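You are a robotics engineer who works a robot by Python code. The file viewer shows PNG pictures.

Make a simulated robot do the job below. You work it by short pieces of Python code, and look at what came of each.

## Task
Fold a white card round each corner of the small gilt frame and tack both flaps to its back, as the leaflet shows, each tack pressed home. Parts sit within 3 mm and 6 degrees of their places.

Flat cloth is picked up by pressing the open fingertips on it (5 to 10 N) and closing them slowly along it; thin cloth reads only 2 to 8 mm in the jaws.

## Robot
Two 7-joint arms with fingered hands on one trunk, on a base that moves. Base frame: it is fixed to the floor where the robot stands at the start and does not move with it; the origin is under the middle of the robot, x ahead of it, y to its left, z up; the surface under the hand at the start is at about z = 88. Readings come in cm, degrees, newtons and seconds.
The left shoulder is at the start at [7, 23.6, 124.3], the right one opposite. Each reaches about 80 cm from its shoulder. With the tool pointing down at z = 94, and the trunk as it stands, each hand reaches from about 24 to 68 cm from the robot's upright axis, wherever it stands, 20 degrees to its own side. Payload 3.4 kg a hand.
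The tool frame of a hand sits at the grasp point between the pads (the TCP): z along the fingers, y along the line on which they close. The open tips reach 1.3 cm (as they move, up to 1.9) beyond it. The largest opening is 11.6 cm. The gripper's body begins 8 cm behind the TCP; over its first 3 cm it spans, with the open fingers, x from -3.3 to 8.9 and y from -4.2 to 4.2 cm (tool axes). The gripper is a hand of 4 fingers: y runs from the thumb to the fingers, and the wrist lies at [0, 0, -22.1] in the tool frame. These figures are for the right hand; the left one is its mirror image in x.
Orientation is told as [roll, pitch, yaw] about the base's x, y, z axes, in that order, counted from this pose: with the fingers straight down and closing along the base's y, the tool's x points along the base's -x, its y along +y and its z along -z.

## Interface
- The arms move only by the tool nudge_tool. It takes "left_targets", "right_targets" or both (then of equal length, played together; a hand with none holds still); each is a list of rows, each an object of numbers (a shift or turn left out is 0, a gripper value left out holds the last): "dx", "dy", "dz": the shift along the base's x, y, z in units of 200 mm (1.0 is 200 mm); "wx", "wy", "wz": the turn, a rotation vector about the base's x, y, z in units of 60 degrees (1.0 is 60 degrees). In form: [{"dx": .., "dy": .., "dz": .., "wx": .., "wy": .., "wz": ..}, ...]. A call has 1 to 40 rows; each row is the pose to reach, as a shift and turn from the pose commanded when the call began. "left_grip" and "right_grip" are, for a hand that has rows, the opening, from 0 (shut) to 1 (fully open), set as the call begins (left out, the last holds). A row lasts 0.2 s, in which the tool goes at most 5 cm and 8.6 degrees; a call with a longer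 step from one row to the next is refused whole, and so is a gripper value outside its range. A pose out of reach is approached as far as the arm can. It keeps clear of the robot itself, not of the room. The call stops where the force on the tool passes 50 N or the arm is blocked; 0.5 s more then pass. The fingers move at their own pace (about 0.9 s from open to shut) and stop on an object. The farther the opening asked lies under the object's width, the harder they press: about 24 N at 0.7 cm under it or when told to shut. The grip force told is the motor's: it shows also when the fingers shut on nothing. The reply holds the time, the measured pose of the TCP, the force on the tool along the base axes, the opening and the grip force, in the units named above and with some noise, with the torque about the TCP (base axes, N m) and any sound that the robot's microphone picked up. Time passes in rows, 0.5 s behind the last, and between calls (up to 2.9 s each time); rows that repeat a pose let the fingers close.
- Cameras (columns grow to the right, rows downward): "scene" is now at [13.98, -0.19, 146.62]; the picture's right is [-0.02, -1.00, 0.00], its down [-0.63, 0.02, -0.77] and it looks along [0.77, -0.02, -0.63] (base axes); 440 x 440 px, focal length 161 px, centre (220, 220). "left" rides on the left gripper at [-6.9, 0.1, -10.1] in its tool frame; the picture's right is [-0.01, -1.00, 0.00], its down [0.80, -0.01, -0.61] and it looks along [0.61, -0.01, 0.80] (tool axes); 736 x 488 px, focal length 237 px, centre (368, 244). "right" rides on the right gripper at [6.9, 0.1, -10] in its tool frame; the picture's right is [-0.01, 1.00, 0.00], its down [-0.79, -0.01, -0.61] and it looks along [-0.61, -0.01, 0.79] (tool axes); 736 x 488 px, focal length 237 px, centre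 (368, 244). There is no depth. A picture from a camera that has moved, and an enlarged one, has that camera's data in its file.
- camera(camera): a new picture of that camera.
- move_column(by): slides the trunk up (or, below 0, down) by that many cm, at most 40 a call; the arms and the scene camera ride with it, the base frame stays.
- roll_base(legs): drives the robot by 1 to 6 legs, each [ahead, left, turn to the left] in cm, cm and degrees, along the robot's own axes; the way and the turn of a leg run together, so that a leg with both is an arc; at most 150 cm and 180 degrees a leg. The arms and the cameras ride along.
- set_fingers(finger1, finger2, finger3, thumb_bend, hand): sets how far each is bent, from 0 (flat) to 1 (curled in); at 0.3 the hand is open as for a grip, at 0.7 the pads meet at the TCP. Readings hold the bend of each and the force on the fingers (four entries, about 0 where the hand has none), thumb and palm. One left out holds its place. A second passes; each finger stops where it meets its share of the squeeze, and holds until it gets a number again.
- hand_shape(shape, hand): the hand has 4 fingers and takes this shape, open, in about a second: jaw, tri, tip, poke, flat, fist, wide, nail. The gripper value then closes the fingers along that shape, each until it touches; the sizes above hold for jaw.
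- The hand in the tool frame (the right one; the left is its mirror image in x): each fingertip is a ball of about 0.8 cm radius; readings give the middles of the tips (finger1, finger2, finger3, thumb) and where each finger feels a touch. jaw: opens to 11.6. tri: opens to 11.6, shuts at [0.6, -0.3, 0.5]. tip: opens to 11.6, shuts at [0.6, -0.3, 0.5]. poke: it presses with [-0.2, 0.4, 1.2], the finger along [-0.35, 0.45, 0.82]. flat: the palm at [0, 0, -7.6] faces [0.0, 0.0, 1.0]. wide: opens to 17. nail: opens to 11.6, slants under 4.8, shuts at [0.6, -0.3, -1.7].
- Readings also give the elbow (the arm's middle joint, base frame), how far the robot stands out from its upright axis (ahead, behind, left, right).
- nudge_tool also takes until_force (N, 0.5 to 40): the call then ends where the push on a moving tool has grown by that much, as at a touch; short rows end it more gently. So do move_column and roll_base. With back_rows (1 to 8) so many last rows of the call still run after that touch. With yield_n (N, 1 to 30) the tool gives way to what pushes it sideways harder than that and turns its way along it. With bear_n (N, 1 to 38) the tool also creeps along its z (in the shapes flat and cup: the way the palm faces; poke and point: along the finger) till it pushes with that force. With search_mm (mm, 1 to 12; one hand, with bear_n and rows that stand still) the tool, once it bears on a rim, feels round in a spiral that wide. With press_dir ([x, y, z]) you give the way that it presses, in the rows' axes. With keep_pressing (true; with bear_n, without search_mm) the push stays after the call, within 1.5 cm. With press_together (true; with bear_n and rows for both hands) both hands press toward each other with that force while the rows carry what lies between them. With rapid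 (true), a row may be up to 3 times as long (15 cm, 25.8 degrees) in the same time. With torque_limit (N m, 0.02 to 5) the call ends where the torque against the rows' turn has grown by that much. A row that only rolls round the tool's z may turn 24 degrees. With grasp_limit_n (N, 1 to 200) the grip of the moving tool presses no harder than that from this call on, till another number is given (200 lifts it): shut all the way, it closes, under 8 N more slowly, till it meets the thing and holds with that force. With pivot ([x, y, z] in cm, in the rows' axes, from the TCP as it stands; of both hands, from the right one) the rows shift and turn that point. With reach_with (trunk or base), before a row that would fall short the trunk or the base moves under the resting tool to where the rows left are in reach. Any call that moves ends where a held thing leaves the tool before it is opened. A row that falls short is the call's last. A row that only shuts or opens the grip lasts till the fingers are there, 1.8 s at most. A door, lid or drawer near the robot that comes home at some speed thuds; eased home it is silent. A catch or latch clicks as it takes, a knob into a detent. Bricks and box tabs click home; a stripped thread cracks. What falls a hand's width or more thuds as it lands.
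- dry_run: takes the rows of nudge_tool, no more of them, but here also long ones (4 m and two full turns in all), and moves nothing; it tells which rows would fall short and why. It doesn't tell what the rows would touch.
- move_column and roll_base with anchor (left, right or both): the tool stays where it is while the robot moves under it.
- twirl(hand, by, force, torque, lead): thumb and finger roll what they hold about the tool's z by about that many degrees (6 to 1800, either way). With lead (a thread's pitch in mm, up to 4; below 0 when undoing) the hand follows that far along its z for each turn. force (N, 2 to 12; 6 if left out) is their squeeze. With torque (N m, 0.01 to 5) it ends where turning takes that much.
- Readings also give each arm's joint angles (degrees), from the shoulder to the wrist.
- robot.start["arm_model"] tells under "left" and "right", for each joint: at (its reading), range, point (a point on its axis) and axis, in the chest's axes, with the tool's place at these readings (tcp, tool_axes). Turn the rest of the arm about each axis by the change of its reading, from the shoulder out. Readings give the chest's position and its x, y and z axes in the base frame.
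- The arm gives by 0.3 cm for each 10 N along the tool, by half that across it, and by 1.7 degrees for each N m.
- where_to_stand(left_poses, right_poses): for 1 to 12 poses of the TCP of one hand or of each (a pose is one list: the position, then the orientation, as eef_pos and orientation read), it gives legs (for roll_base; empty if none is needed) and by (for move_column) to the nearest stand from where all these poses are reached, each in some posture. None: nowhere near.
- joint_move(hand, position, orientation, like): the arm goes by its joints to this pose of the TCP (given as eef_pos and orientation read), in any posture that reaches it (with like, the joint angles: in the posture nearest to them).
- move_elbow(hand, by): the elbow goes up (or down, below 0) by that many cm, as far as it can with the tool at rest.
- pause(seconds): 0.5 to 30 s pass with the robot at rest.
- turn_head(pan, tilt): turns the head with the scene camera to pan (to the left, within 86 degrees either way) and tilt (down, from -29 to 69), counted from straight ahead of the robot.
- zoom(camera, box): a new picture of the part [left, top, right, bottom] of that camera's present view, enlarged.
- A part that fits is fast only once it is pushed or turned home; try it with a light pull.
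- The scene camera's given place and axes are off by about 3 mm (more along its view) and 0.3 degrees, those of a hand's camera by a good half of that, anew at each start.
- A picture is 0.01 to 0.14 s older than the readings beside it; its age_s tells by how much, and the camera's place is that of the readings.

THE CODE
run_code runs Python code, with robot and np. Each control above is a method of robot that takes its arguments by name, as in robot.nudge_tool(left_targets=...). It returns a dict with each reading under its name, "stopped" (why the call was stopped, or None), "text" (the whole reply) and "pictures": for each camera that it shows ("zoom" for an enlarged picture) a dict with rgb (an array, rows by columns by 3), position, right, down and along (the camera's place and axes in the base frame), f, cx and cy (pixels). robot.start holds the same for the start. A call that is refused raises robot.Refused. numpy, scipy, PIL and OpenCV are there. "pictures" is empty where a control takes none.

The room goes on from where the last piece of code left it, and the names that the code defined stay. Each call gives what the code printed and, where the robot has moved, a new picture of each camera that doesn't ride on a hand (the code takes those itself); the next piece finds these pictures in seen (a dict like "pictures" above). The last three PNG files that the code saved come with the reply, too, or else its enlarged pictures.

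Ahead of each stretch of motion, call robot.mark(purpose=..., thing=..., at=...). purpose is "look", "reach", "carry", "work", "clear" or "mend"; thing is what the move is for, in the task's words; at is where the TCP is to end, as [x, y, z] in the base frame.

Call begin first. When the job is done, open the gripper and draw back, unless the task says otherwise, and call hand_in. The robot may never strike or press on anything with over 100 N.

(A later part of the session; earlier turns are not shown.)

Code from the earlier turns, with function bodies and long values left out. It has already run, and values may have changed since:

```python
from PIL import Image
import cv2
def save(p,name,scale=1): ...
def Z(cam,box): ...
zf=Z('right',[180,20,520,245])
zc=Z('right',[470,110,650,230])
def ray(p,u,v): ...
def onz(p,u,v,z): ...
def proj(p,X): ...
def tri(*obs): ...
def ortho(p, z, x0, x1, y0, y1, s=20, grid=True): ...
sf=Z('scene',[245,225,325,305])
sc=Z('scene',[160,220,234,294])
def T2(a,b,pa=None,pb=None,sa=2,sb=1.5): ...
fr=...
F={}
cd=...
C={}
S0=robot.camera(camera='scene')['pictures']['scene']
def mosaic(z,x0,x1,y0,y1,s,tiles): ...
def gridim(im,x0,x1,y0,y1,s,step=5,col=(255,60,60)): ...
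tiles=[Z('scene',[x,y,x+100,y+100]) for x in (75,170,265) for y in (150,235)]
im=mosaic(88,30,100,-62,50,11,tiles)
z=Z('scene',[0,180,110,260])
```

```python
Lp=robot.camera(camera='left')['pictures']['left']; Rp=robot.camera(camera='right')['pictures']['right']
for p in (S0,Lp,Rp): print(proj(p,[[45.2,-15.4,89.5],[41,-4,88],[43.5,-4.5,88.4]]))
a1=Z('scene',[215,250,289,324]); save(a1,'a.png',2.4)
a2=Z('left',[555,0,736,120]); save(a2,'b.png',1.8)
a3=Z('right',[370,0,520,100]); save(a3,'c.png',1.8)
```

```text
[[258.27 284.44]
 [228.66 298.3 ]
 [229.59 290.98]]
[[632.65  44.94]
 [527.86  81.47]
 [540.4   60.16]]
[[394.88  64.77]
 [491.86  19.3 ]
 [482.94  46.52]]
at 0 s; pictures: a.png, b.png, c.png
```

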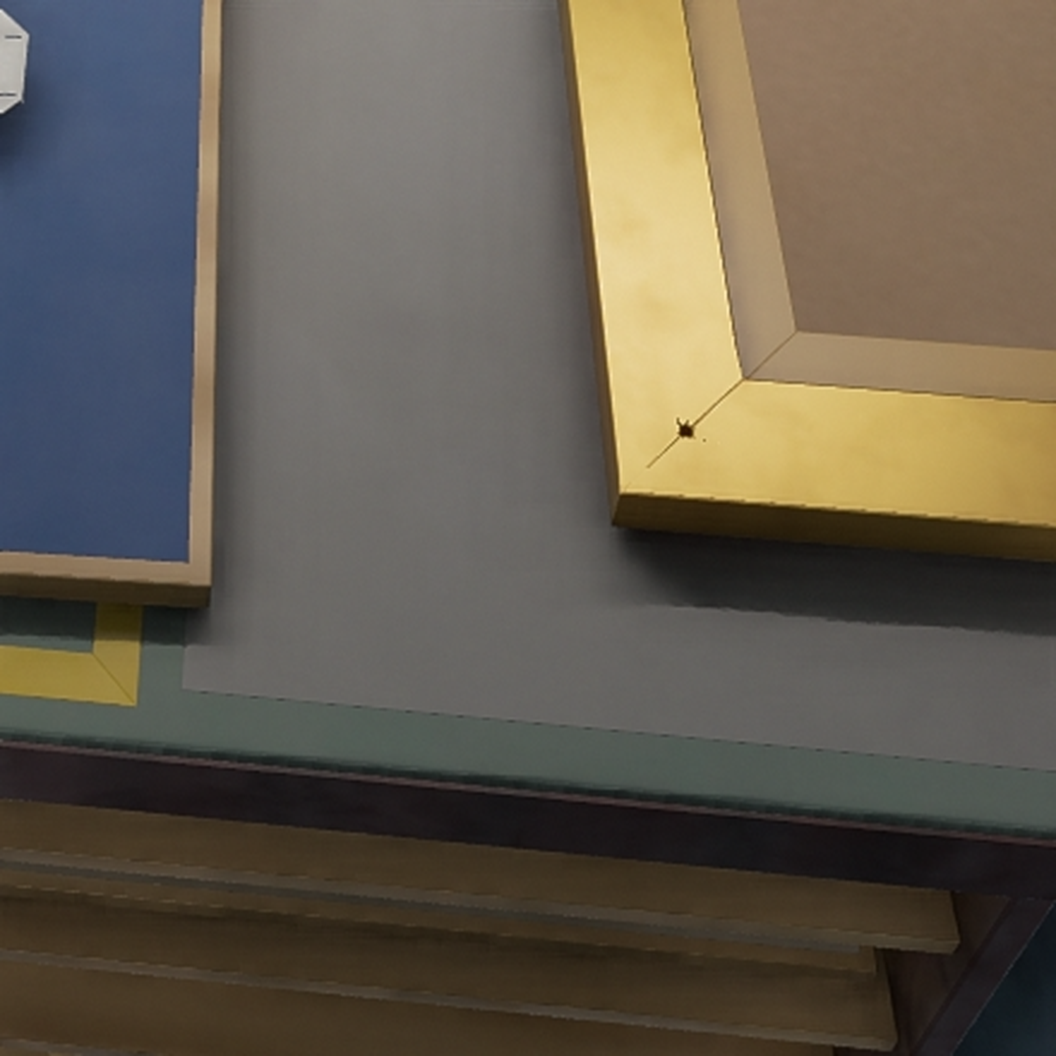

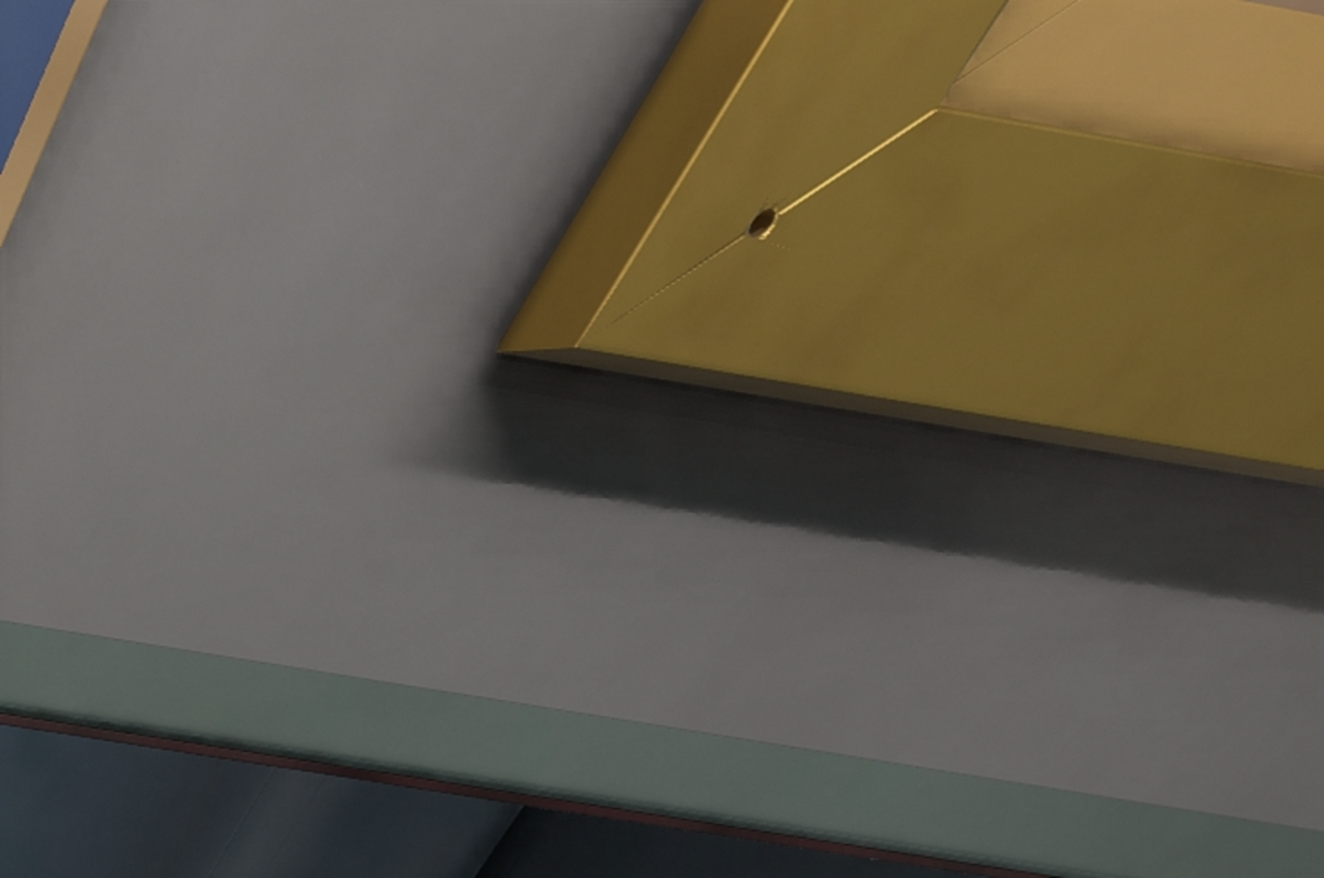

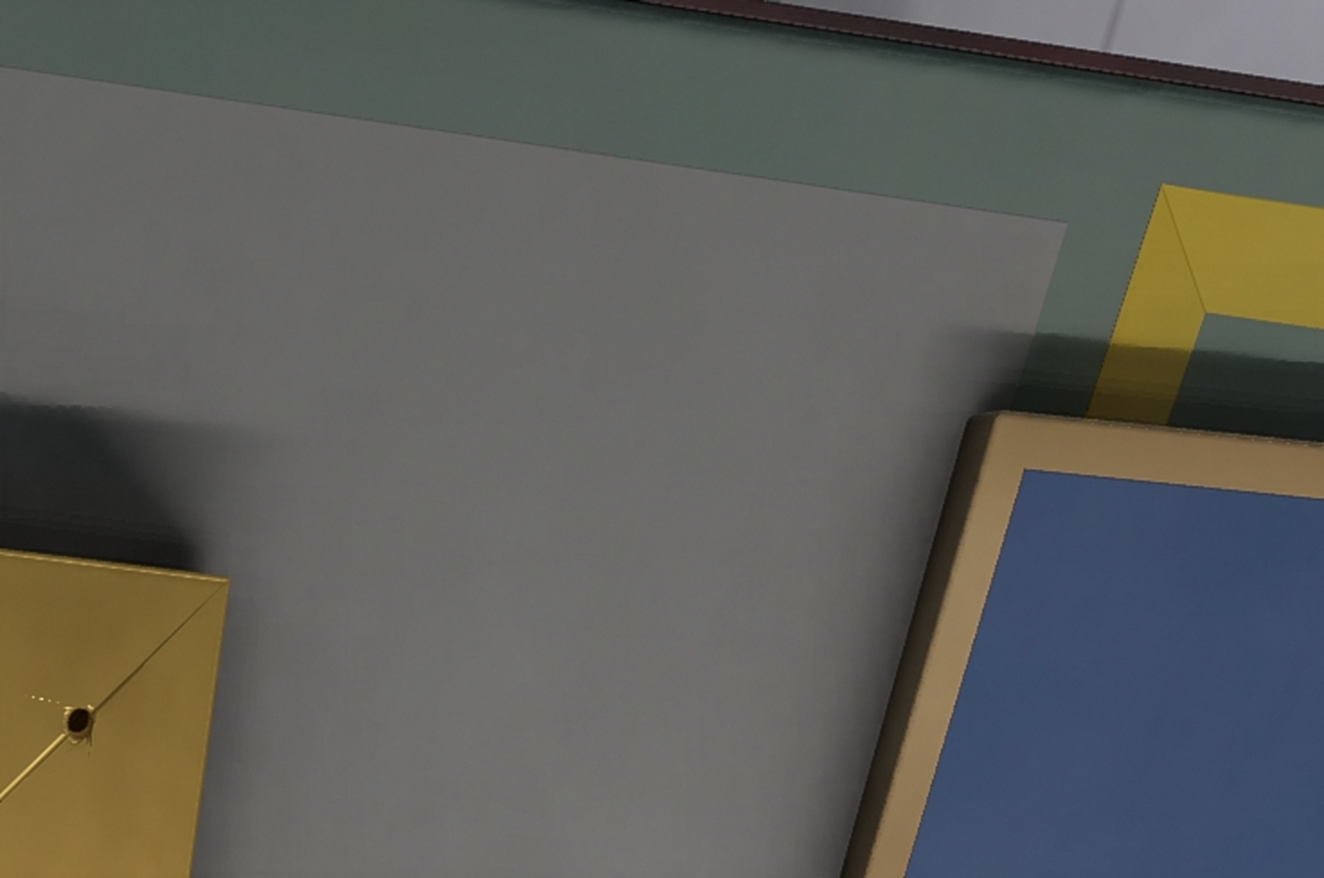

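```python
a4=Z('left',[440,0,620,120]); save(a4,'a.png',1.8)
def o(p,u,v,s): return (p,u/s,v/s)
print('top',tri(o(a1,620,492,2.4),o(a2,577,347,1.8),o(a3,229,578,1.8)))
print('top s-l',tri(o(a1,620,492,2.4),o(a2,577,347,1.8)))
print('top r-l',tri(o(a3,229,578,1.8),o(a2,577,347,1.8)))
print('bot s-l',tri(o(a1,612,523,2.4),o(a2,497,352,1.8)))
print('hole',tri(o(a1,685,430,2.4),o(a2,763,222,1.8),o(a3,78,721,1.8)))
print('hole s-l',tri(o(a1,685,430,2.4),o(a2,763,222,1.8)))
print('mat s-r',tri(o(a1,184,688,2.4),o(a3,1067,223,1.8)))
print('tape s-r',tri(o(a1,136,706,2.4),o(a3,1162,184,1.8)))
print('blue s-r',tri(o(a1,188,561,2.4),o(a3,1025,469,1.8)))
```

```text
top (array([ 45.08, -15.37,  89.84]), array([0.08, 0.16, 0.22]))
top s-l (array([ 44.93, -15.34,  89.96]), array([0., 0.]))
top r-l (array([ 45.12, -15.34,  89.95]), array([0.18, 0.18]))
bot s-l (array([ 44.95, -15.37,  88.28]), array([0.03, 0.03]))
hole (array([ 46.77, -17.47,  89.86]), array([0.06, 0.13, 0.18]))
hole s-l (array([ 46.64, -17.45,  89.94]), array([0.01, 0.01]))
mat s-r (array([41.42, -3.71, 87.28]), array([0.07, 0.07]))
tape s-r (array([41.03, -2.47, 87.18]), array([0.06, 0.06]))
blue s-r (array([44.14, -3.97, 88.5 ]), array([0.05, 0.05]))
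at 0 s; pictures: a.png
```

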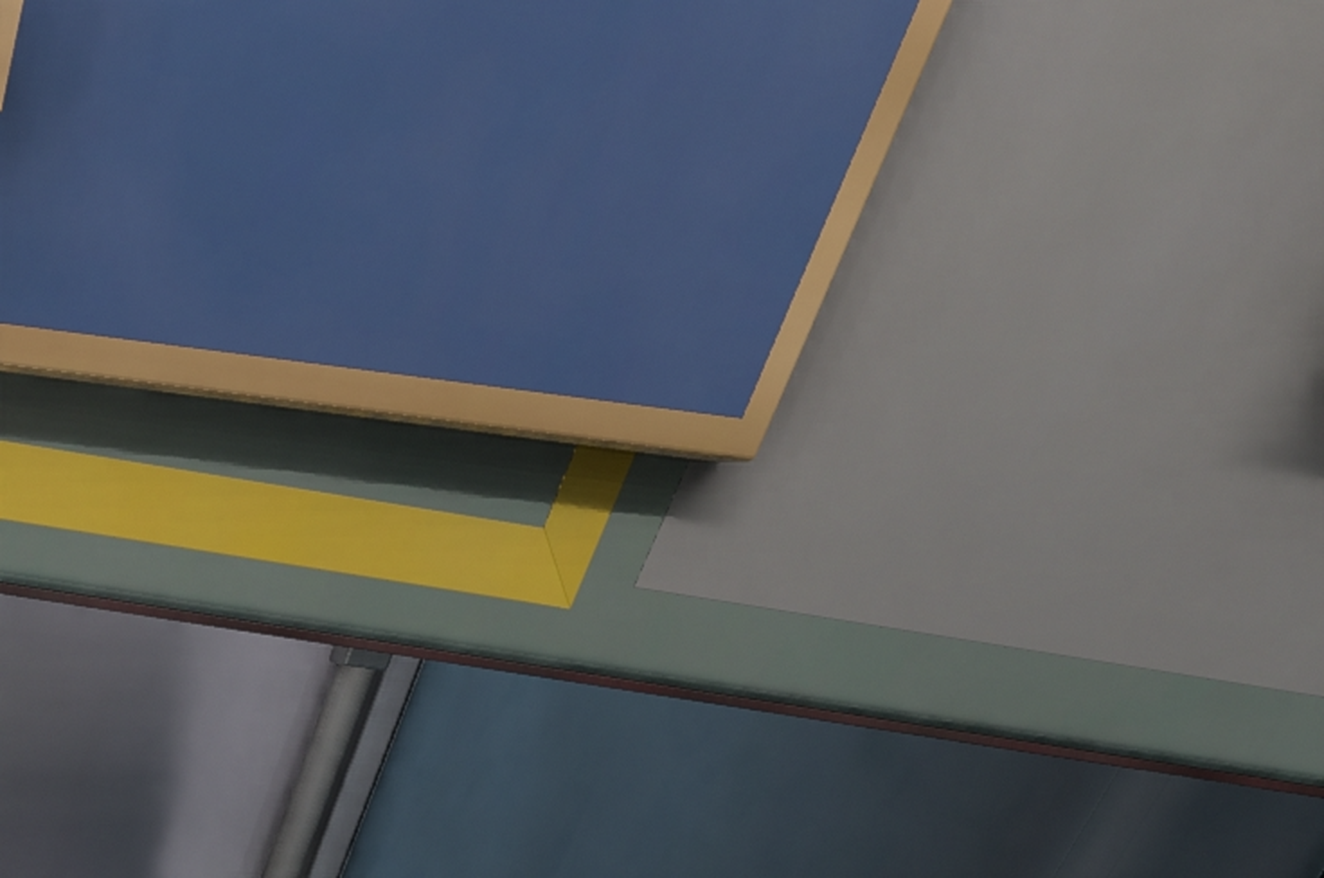

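```python
print('mat s-l',tri(o(a1,184,688,2.4),o(a4,636,586,1.8)))
print('mat r-l',tri(o(a3,1067,223,1.8),o(a4,636,586,1.8)))
print('tape s-l',tri(o(a1,136,706,2.4),o(a4,571,608,1.8)))
print('blue s-l',tri(o(a1,188,561,2.4),o(a4,743,417,1.8)))
print('blue r-l',tri(o(a3,1025,469,1.8),o(a4,743,417,1.8)))
# shadows on the mat
for zt in (87.4,):
    print('frame shadow',onz(a2,700/1.8,512/1.8,zt),onz(a2,1200/1.8,592/1.8,zt),'edge',onz(a2,700/1.8,367/1.8,89.95),onz(a2,1200/1.8,450/1.8,89.95))
    print('tray shadow',onz(a4,400/1.8,483/1.8,zt),'edge',onz(a4,400/1.8,413/1.8,88.55))
save(Z('scene',[100,90,360,150]),'a.png',2)
save(Z('scene',[235,0,375,115]),'b.png',2.4)
```

```text
mat s-l (array([41.14, -3.76, 87.85]), array([0.04, 0.04]))
mat r-l (array([41.34, -3.84, 87.75]), array([0.17, 0.17]))
tape s-l (array([40.74, -2.55, 87.87]), array([0.08, 0.08]))
blue s-l (array([43.81, -3.99, 89.11]), array([0.04, 0.04]))
blue r-l (array([44.01, -4.11, 88.95]), array([0.17, 0.17]))
frame shadow [ 42.55 -21.78  87.4 ] [ 41.34 -33.02  87.4 ] edge [ 44.68 -17.77  89.95] [ 43.59 -27.93  89.95]
tray shadow [42.78  1.36 87.4 ] edge [43.84  2.2  88.55]
at 0 s; pictures: a.png, b.png
```

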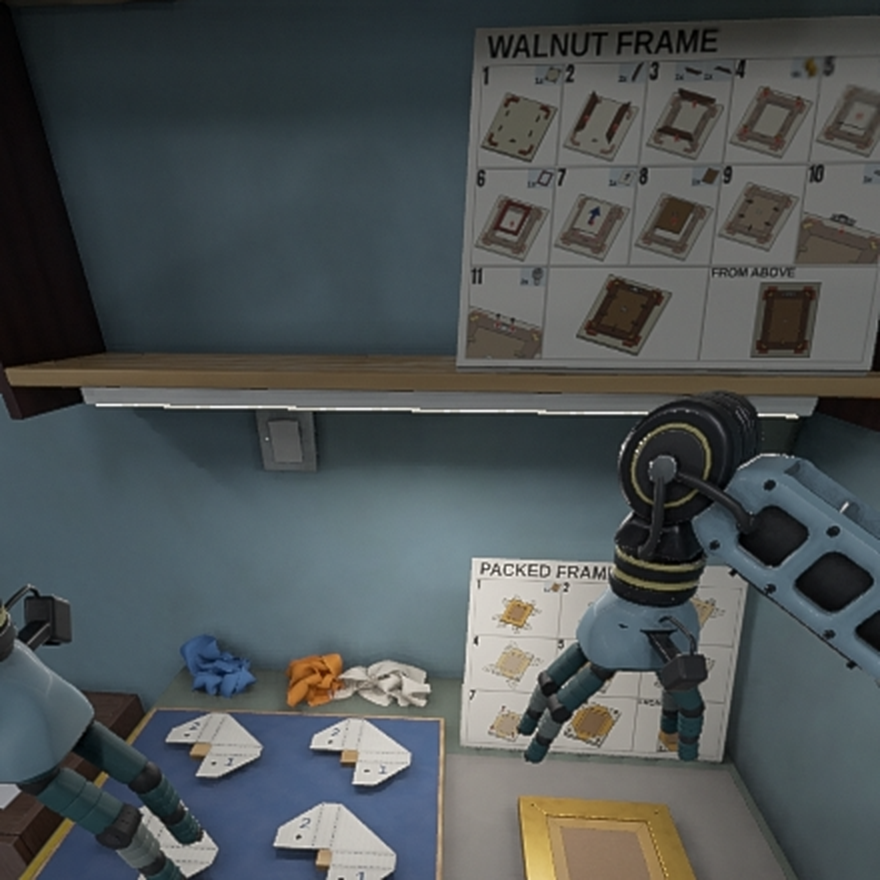

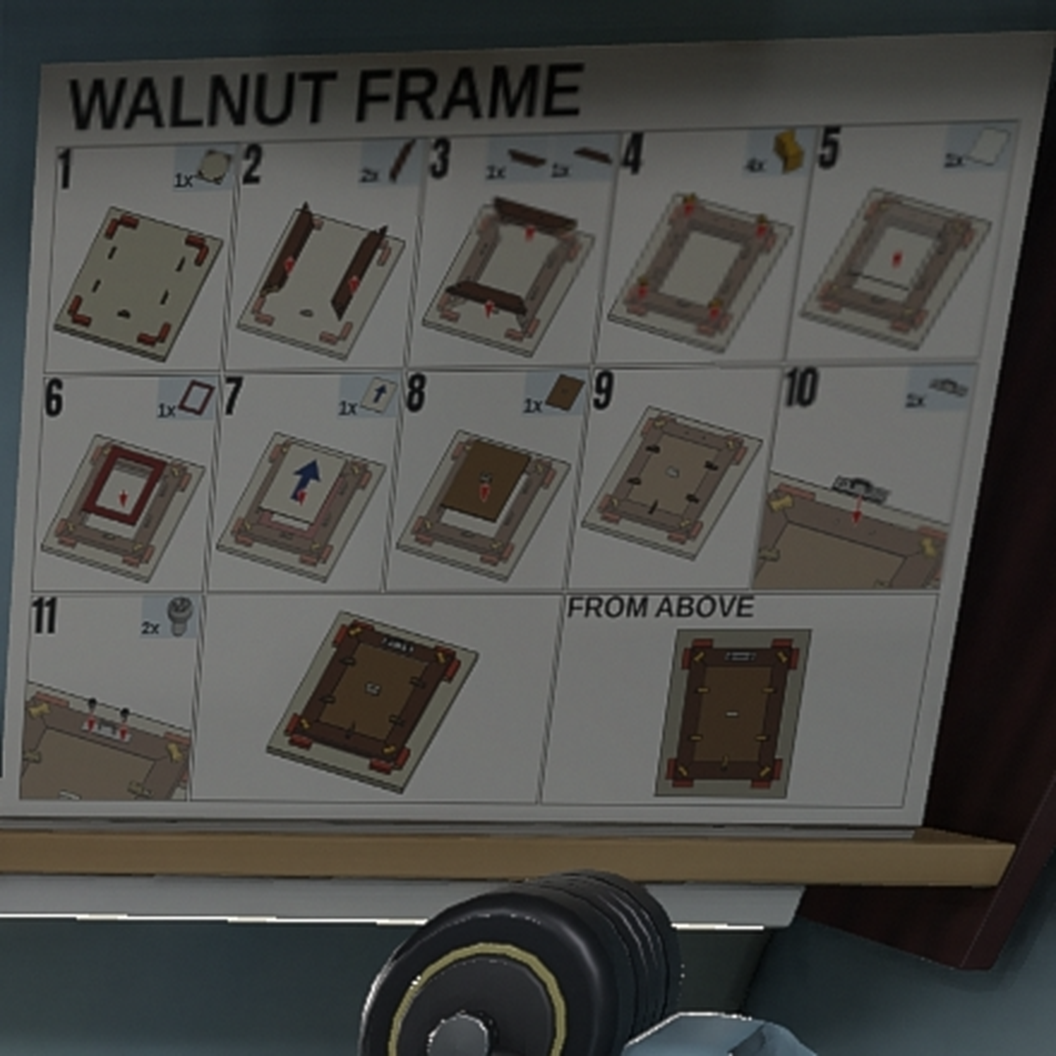

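```python
save(Z('scene',[110,290,330,440]),'a.png',2.4)
za=Z('scene',[110,290,330,440])
zb=Z('left',[330,60,600,240]); save(zb,'b.png',1.6)
im=mosaic(0,-30,110,-70,70,6,[S0,za]); Image.fromarray(gridim(im,-30,110,-70,70,6,10)).save('c.png')
```

```text
at 0 s; pictures: a.png, b.png, c.png
```

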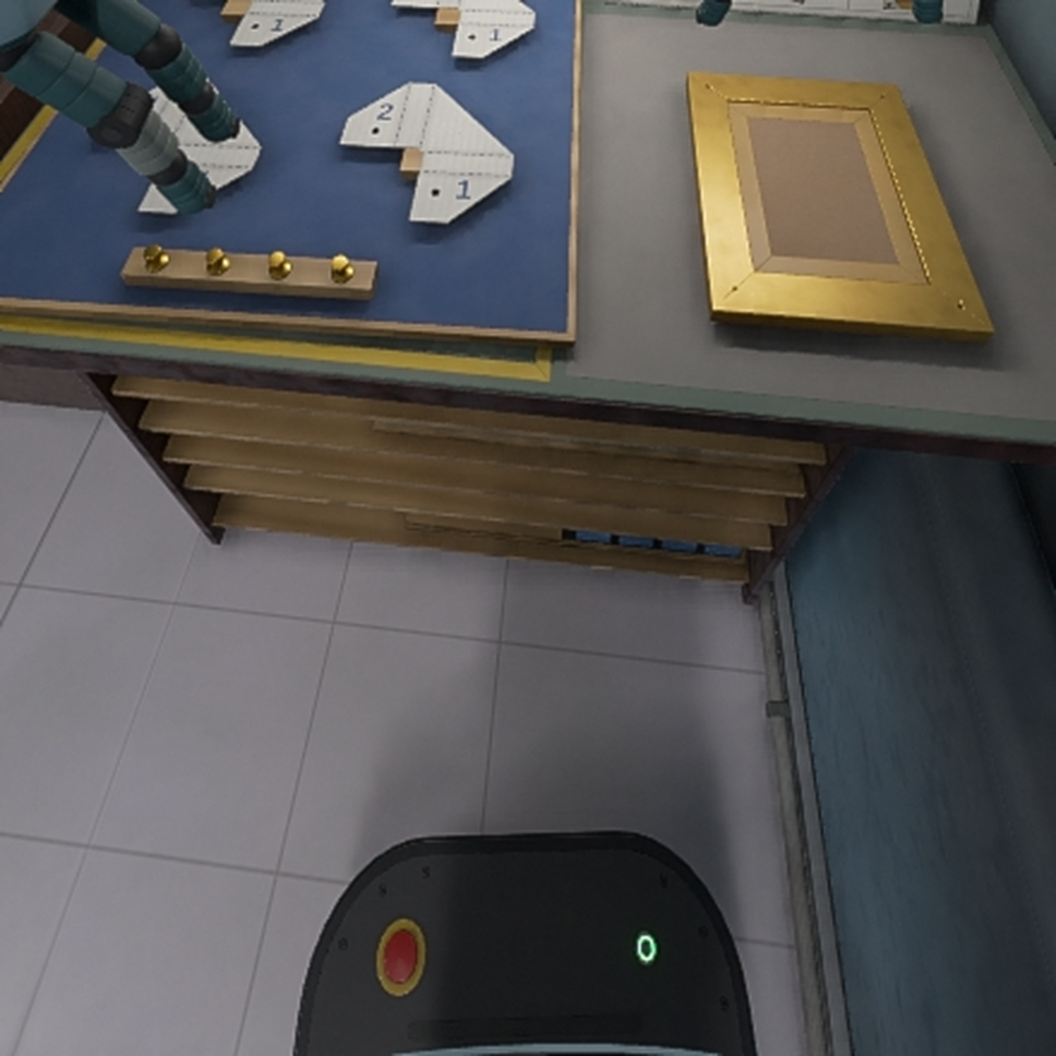

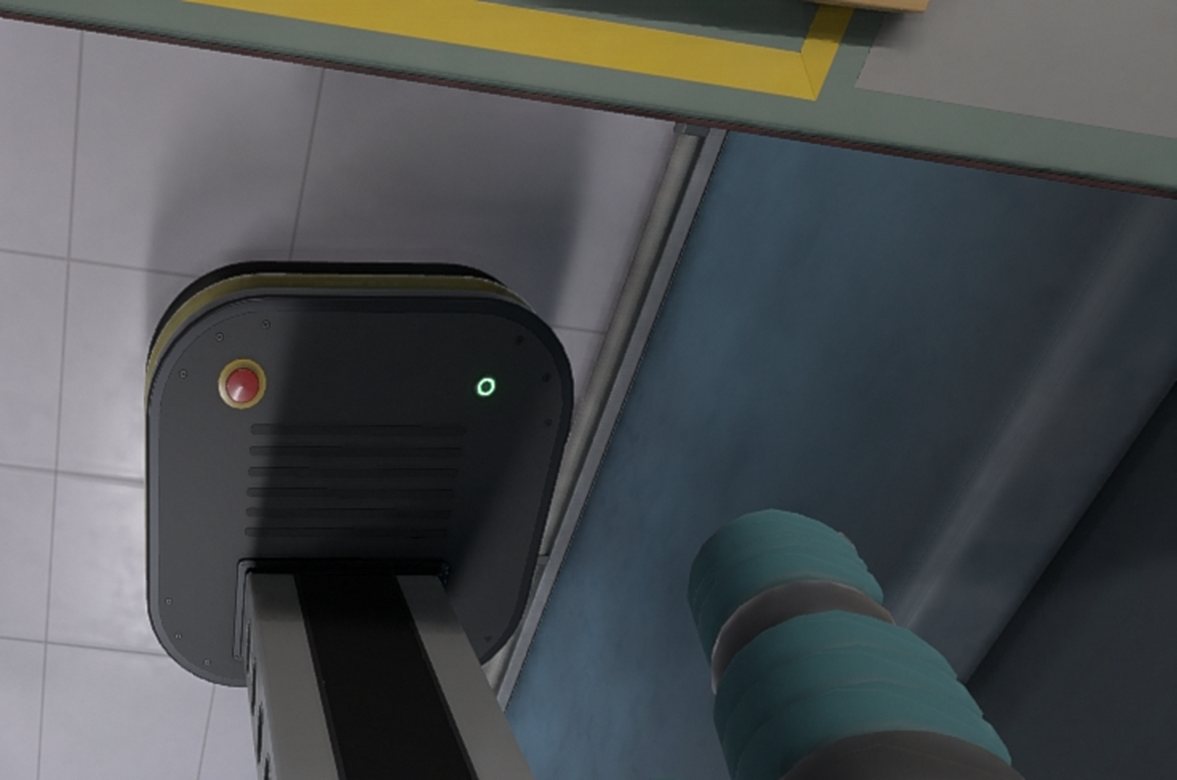

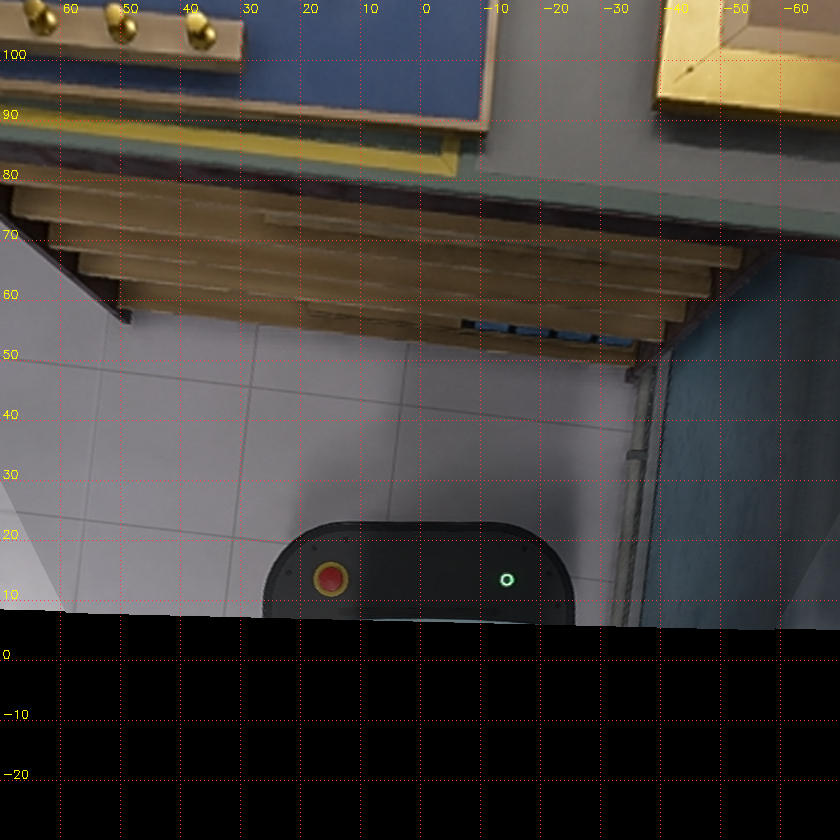

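```python
zh=Z('scene',[248,165,322,239]); save(zh,'a.png',2.4)
zl=Z('scene',[100,205,174,279]); save(zl,'b.png',2.4)
for t in robot.start['right_fingertips']:
    P=np.array(robot.start['right_eef_pos'])+np.array([-t[0],t[1],-t[2]]); print(proj(zh,P)*2.4)
tiles=[Z('scene',[x,y,x+74,y+74]) for x in (120,170) for y in (195,)]+[Z('scene',[160,215,234,289])]
im=mosaic(90.6,52,96,-5,42,25,tiles); Image.fromarray(gridim(im,52,96,-5,42,25,2)).save('c.png')
```

```text
[133.64 823.92]
[ 98.2  707.66]
[690.21 702.61]
[761.9  813.15]
at 0 s; pictures: a.png, b.png, c.png
```

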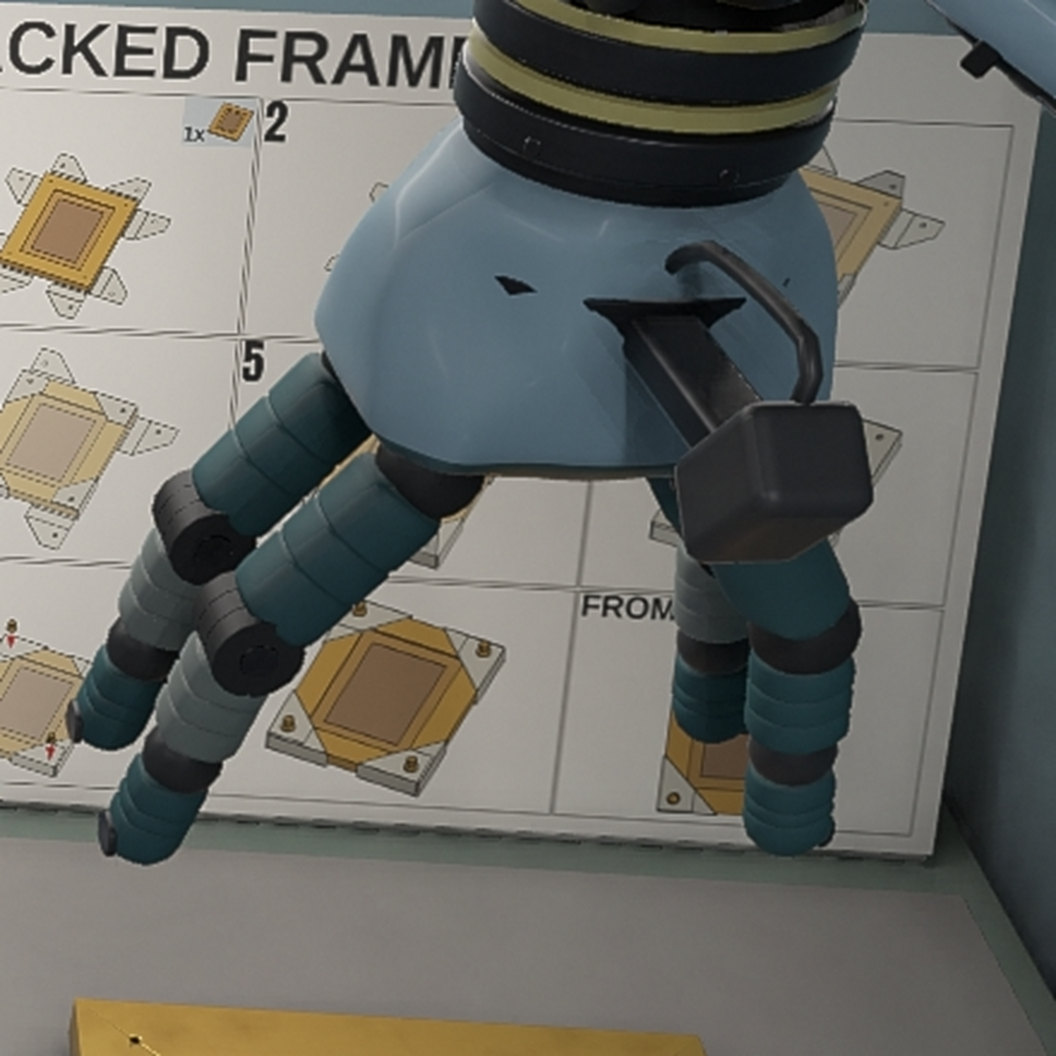

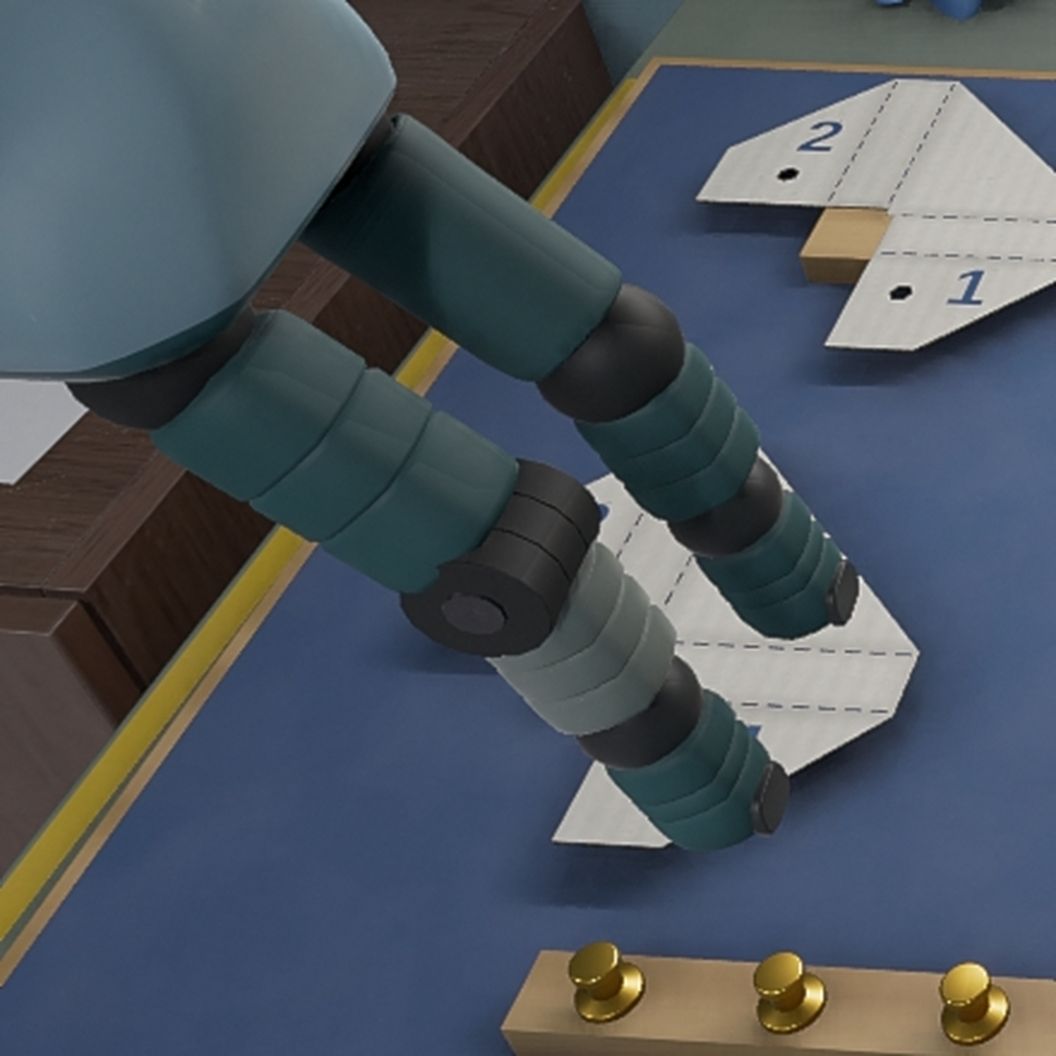

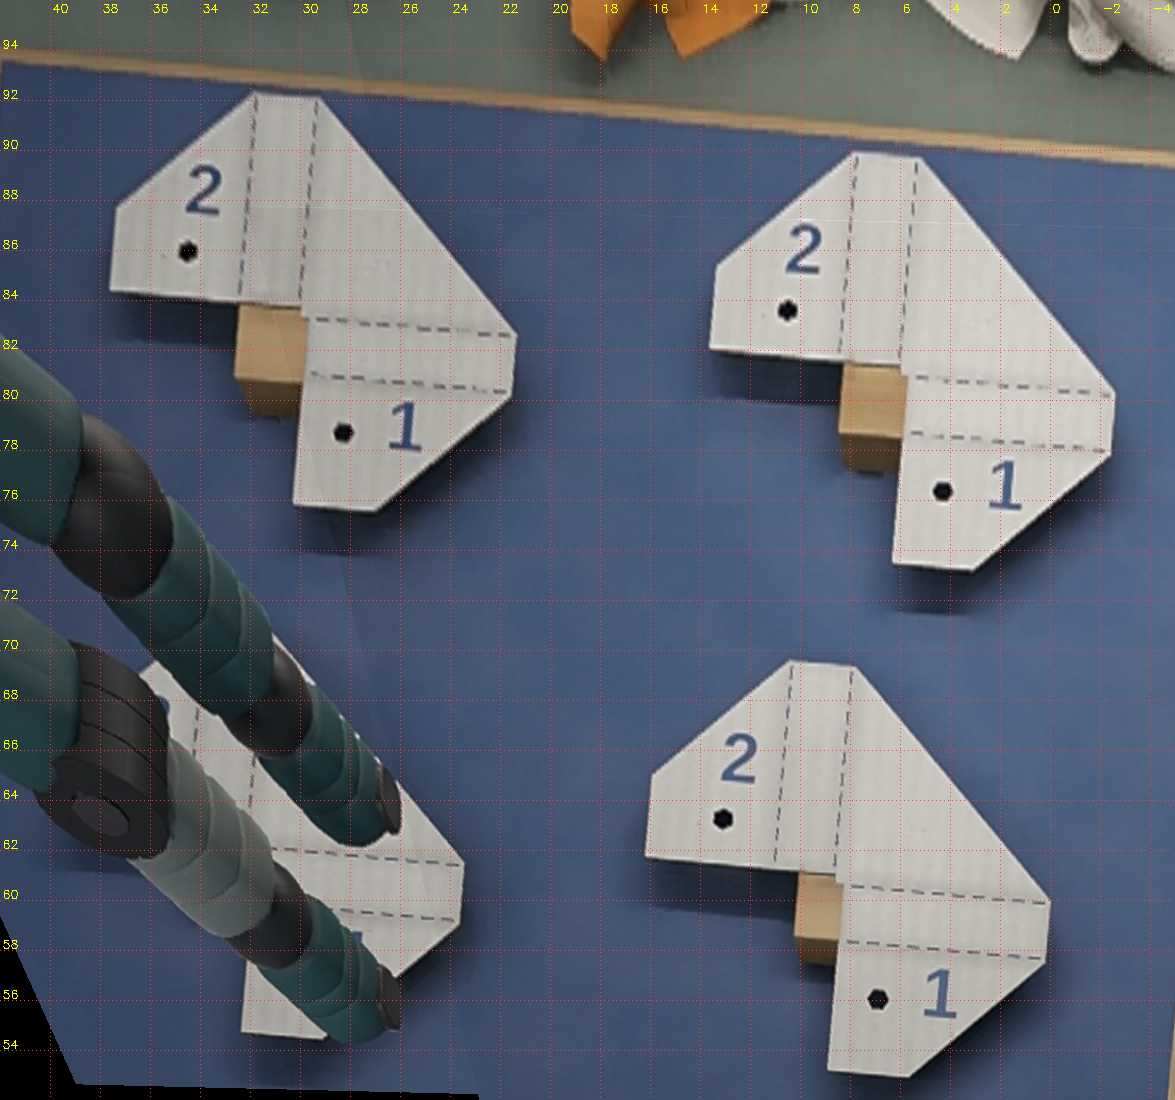

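```python
from scipy.spatial.transform import Rotation as Ro
def onx(p,u,v,x):
    o_,d=ray(p,u,v); return o_+d*(x-o_[0])/d[0]
E=np.array(robot.start['right_eef_pos'])
for nm,(u,v) in {'base':(432,472),'mid':(252,645),'dist':(182,768),'tip':(152,822)}.items():
    P=onx(zh,(u-20)/2.4,v/2.4,E[0]-1.9)-E; print(nm,P[1],-P[2])
for nm,(u,v) in {'mid':(805,630),'dist':(793,755),'tip':(788,813)}.items():
    P=onx(zh,(u-24)/2.4,v/2.4,E[0]-1.9)-E; print('thumb',nm,P[1],-P[2])
print('block h',onz(sc,398/2,421/2,90.5), onx(sc,398/2,442/2,onz(sc,398/2,421/2,90.5)[0]))
AM=robot.start['arm_model']
def fk(side,q):
    m=AM[side]; R=np.eye(3); t=np.zeros(3); pts=[];axs=[]
    for i in range(7):
        a=np.array(m['axis'][i]); a=a/np.linalg.norm(a); p=np.array(m['point'][i])
        pts.append(R@p+t); axs.append(R@a)
        Ri=Ro.from_rotvec(a*np.radians(q[i]-m['at'][i])).as_matrix()
        t=t+R@(p-Ri@p); R=R@Ri
    return R@np.array(m['tcp'])+t, R@np.array(m['tool_axes']).T, np.array(pts), np.array(axs)
for s in ('left','right'):
    p,R,pts,axs=fk(s,AM[s]['at']); print(s,p,R,sep='\n')
    print(np.linalg.norm(pts[3]-pts[1]),np.linalg.norm(pts[5]-pts[3]))
    print([ (e,round(np.linalg.norm(fk(s,[90,35,-67,e,-91,0,0])[2][5]-pts[1]),1)) for e in (2,10,20,30,45,90,120,144)])
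```

```text
base 2.6456383215786907 -7.868653505700365
mid 5.304525993886767 -3.9919156729310004
dist 6.19924387182459 -0.9337669023663295
tip 6.601463780735575 0.4935430841538846
thumb mid -5.44786973481996 -4.165063161226783
thumb dist -6.231091354317094 -1.0319184488192263
thumb tip -6.630738172019882 0.5189144490097704
block h [58.67 10.24 90.5 ] [58.67 10.36 89.28]
left
[35.48 19.6  -3.57]
[[-1. -0.  0.]
 [-0.  1.  0.]
 [-0.  0. -1.]]
27.500734535644682 30.479270004381668
[(2, np.float64(57.8)), (10, np.float64(58.0)), (20, np.float64(57.8)), (30, np.float64(57.2)), (45, np.float64(55.5)), (90, np.float64(44.9)), (120, np.float64(33.9)), (144, np.float64(23.5))]
right
[ 51.17 -18.78  -7.59]
[[-1.  0.  0.]
 [ 0.  1.  0.]
 [-0.  0. -1.]]
27.503823370578864 30.495096327114627
[(2, np.float64(57.8)), (10, np.float64(58.0)), (20, np.float64(57.8)), (30, np.float64(57.2)), (45, np.float64(55.5)), (90, np.float64(44.9)), (120, np.float64(33.9)), (144, np.float64(23.5))]
at 0 s; pictures: none, as the robot has not moved
```

```python
ST=dict(robot.start)
def upd(r):
    for k,v in r.items():
        if k not in ('pictures','text'): ST[k]=v
    return r
def brief(r,sides=('left','right')):
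    print('t',r.get('clock'),'stopped',r.get('stopped'))
    for s in sides:
        print(' ',s,r[s+'_eef_pos'],r[s+'_orientation'],'F',r[s+'_wrist_force'],'w',r[s+'_gripper_width'],'gf',r[s+'_finger_force'],'ff',r[s+'_finger forces'],'elbow',r[s+'_elbow'],'q',r[s+'_joint angles'])
robot.mark(purpose='reach',thing='white card',at=[50,39.5,120.5])
r=upd(robot.hand_shape(shape='poke',hand='left')); print(r['text'])
zl=Z('scene',[60,180,170,290]); save(zl,'a.png',2.4)
save(robot.camera(camera='left')['pictures']['left'],'b.png',1.5)
```

```text
clock: 1.6
left_eef_pos: [36.25, 19.69, 120.48]
left_orientation: [0.1, 0.1, 0.1]
left_wrist_force: [0.3, 0.7, 0.1]
left_torque: [0.01, -0.01, -0.01]
left_gripper_width: 0.0
left_finger_force: 0.2
left_shape: poke
left_bend: [0.74, 0.73, 0.73, 0.25]
left_finger forces: [0.0, 0.0, 0.0, 0.0, 0.0, 0.0]
left_fingertips: [[-1.89, 1.11, -1.8], [1.83, 1.23, -1.66], [1.86, -1.26, -1.89], [-0.3, 0.29, 0.54]]
left_joint angles: [100.6, 54.3, -65.5, 118.7, -66.9, 115.1, -19.0]
left_elbow: [24.45, 44.27, 128.85]
right_eef_pos: [51.9, -18.75, 116.46]
right_orientation: [0.0, 0.1, 0.0]
right_wrist_force: [0.2, -0.1, 0.0]
right_torque: [-0.02, 0.02, 0.02]
right_gripper_width: 11.56
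right_finger_force: 0.1
right_shape: jaw
right_bend: [0.3, 0.3, 0.3, 0.3]
right_finger forces: [0.1, 0.1, 0.0, 0.1, 0.0, 0.0]
right_fingertips: [[1.91, 6.56, 0.54], [-1.96, 6.56, 0.46], [-1.89, -6.58, 0.51], [1.93, -6.57, 0.5]]
right_joint angles: [92.1, 35.6, -67.0, 83.2, -91.2, 114.2, 137.7]
right_elbow: [30.87, -37.26, 126.42]
trunk travel left (down, up): [-75.0, 19.0]
robot x, y, heading: [0.06, -0.1, -0.1]
stands out: [56.9, 26.3, 51.4, 44.9]
chest position: [0.25, 0.02, 124.48]
chest axes: [[1.0, 0.0, -0.0029], [0.0, 1.0, -0.0002], [0.0029, 0.0002, 1.0]]
head pan, tilt: [-1.4, 39.1]
at 2 s; pictures: scene, a.png, b.png
```

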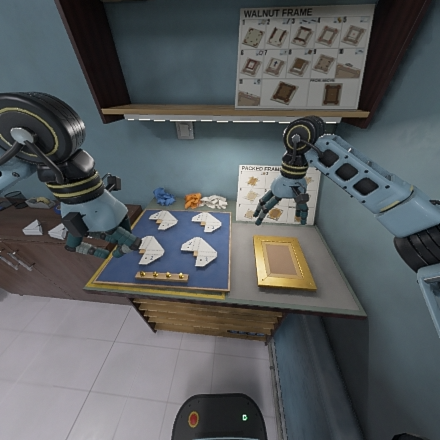

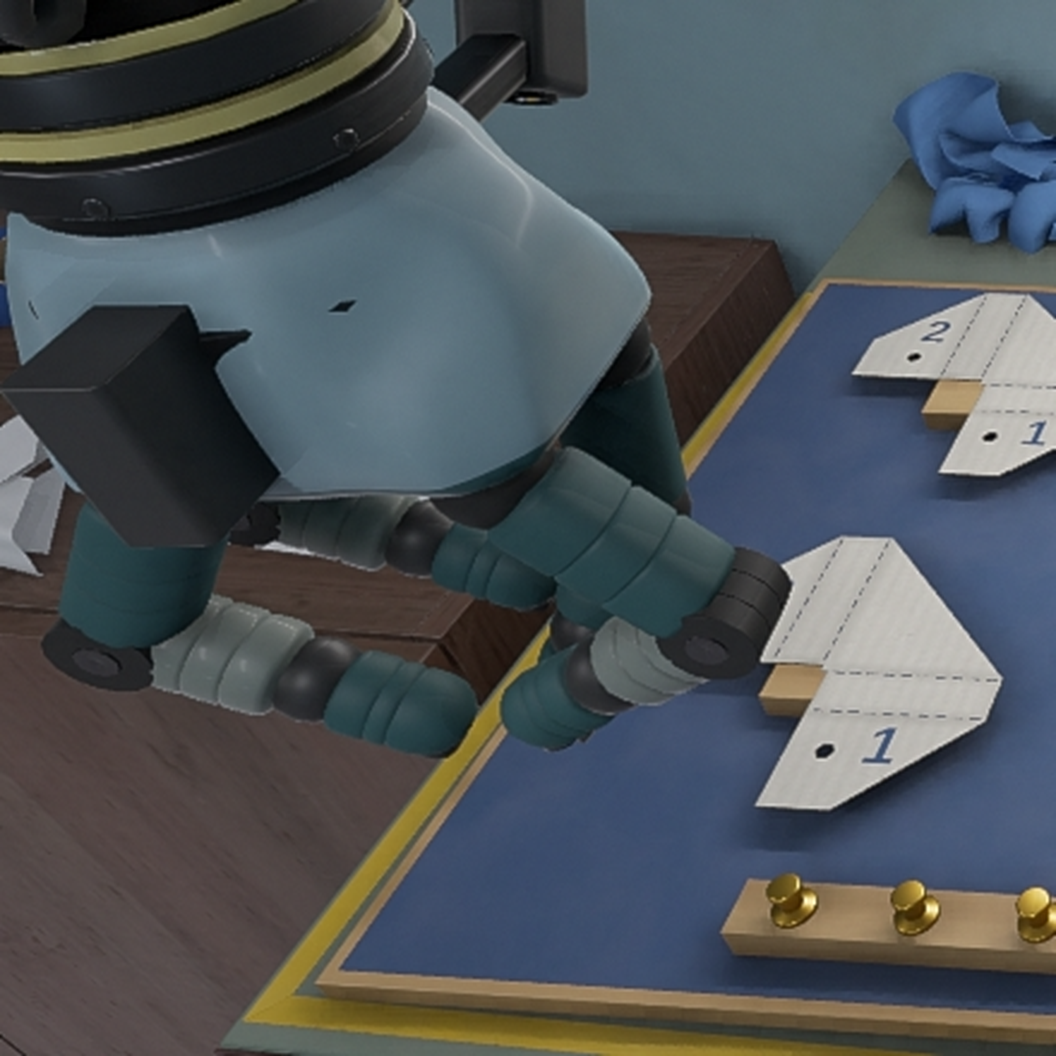

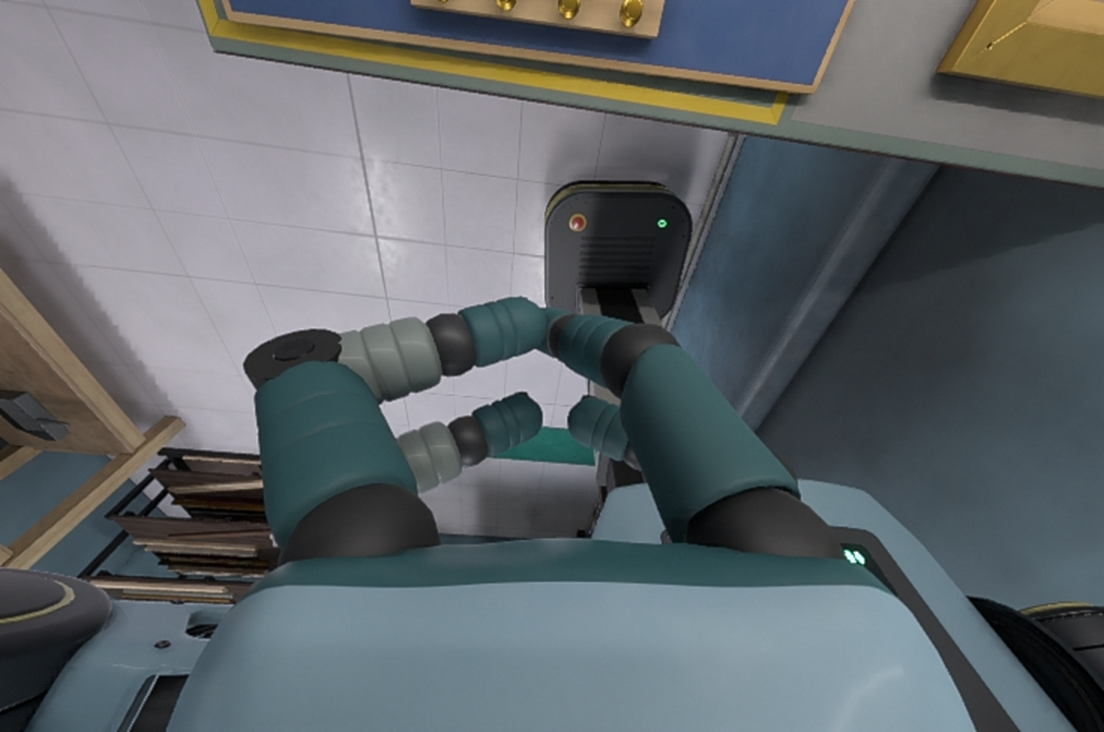

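```python
R0=np.diag([-1.,1,-1])
def Rof(e): return Ro.from_euler('xyz',e,degrees=True).as_matrix()@R0
def eul(R): return Ro.from_matrix(R@R0.T).as_euler('xyz',degrees=True)
def pose(s): return np.array(ST[s+'_eef_pos'],float),Rof(ST[s+'_orientation'])
def tipsW(s):
    p,R=pose(s); return p+np.array(ST[s+'_fingertips'])@R.T
robot.mark(purpose='reach',thing='white card',at=[50,39.5,120.5])
r=upd(robot.set_fingers(finger3=0.3,thumb_bend=0.95,hand='left')); print(r['left_bend'],r['left_fingertips'],r['left_finger forces'],r['left_shape'])
r=upd(robot.roll_base(legs=[[14,20,0]])); print(r['text'])
save(robot.camera(camera='left')['pictures']['left'],'a.png',1.5)
save(robot.camera(camera='right')['pictures']['right'],'b.png',1.5)
```

```text
[0.73, 0.73, 0.53, 0.86] [[-1.93, 1.37, -2.42], [1.85, 1.22, -2.1], [1.85, -3.26, 0.18], [-1.84, 1.28, -0.8]] [0.1, 0.0, 0.0, 0.0, 0.1, 0.0] fingers
clock: 6.7
left_eef_pos: [50.24, 39.87, 120.59]
left_orientation: [0.1, 0.1, 0.0]
left_wrist_force: [0.2, 0.6, 0.5]
left_torque: [0.03, 0.01, 0.0]
left_gripper_width: 0.07
left_finger_force: 0.2
left_shape: fingers
left_bend: [0.73, 0.73, 0.3, 0.86]
left_finger forces: [0.0, 0.0, 0.1, 0.0, 0.0, 0.0]
left_fingertips: [[-1.93, 1.37, -2.42], [1.85, 1.22, -2.1], [1.89, -6.61, 0.53], [-1.84, 1.28, -0.8]]
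left_joint angles: [100.7, 54.4, -65.3, 119.0, -66.6, 115.2, -18.7]
left_elbow: [38.7, 64.5, 128.95]
right_eef_pos: [65.84, 1.35, 116.48]
right_orientation: [0.0, 0.1, -0.1]
right_wrist_force: [-0.3, -0.5, 0.0]
right_torque: [-0.04, 0.04, 0.0]
right_gripper_width: 11.56
right_finger_force: 0.0
right_shape: jaw
right_bend: [0.3, 0.3, 0.3, 0.3]
right_finger forces: [0.0, 0.0, 0.0, 0.0, 0.0, 0.0]
right_fingertips: [[1.91, 6.56, 0.54], [-1.96, 6.56, 0.46], [-1.89, -6.58, 0.51], [1.93, -6.57, 0.5]]
right_joint angles: [92.2, 35.5, -67.1, 83.1, -91.2, 114.2, 137.7]
right_elbow: [44.9, -16.77, 126.32]
trunk travel left (down, up): [-75.0, 19.0]
robot x, y, heading: [14.23, 20.2, -0.2]
stands out: [56.8, 26.3, 51.4, 44.9]
chest position: [14.56, 20.31, 124.38]
chest axes: [[1.0, -0.0015, -0.0025], [0.0015, 1.0, 0.0003], [0.0025, -0.0003, 1.0]]
head pan, tilt: [-1.4, 39.1]
at 7 s; pictures: scene, a.png, b.png
```

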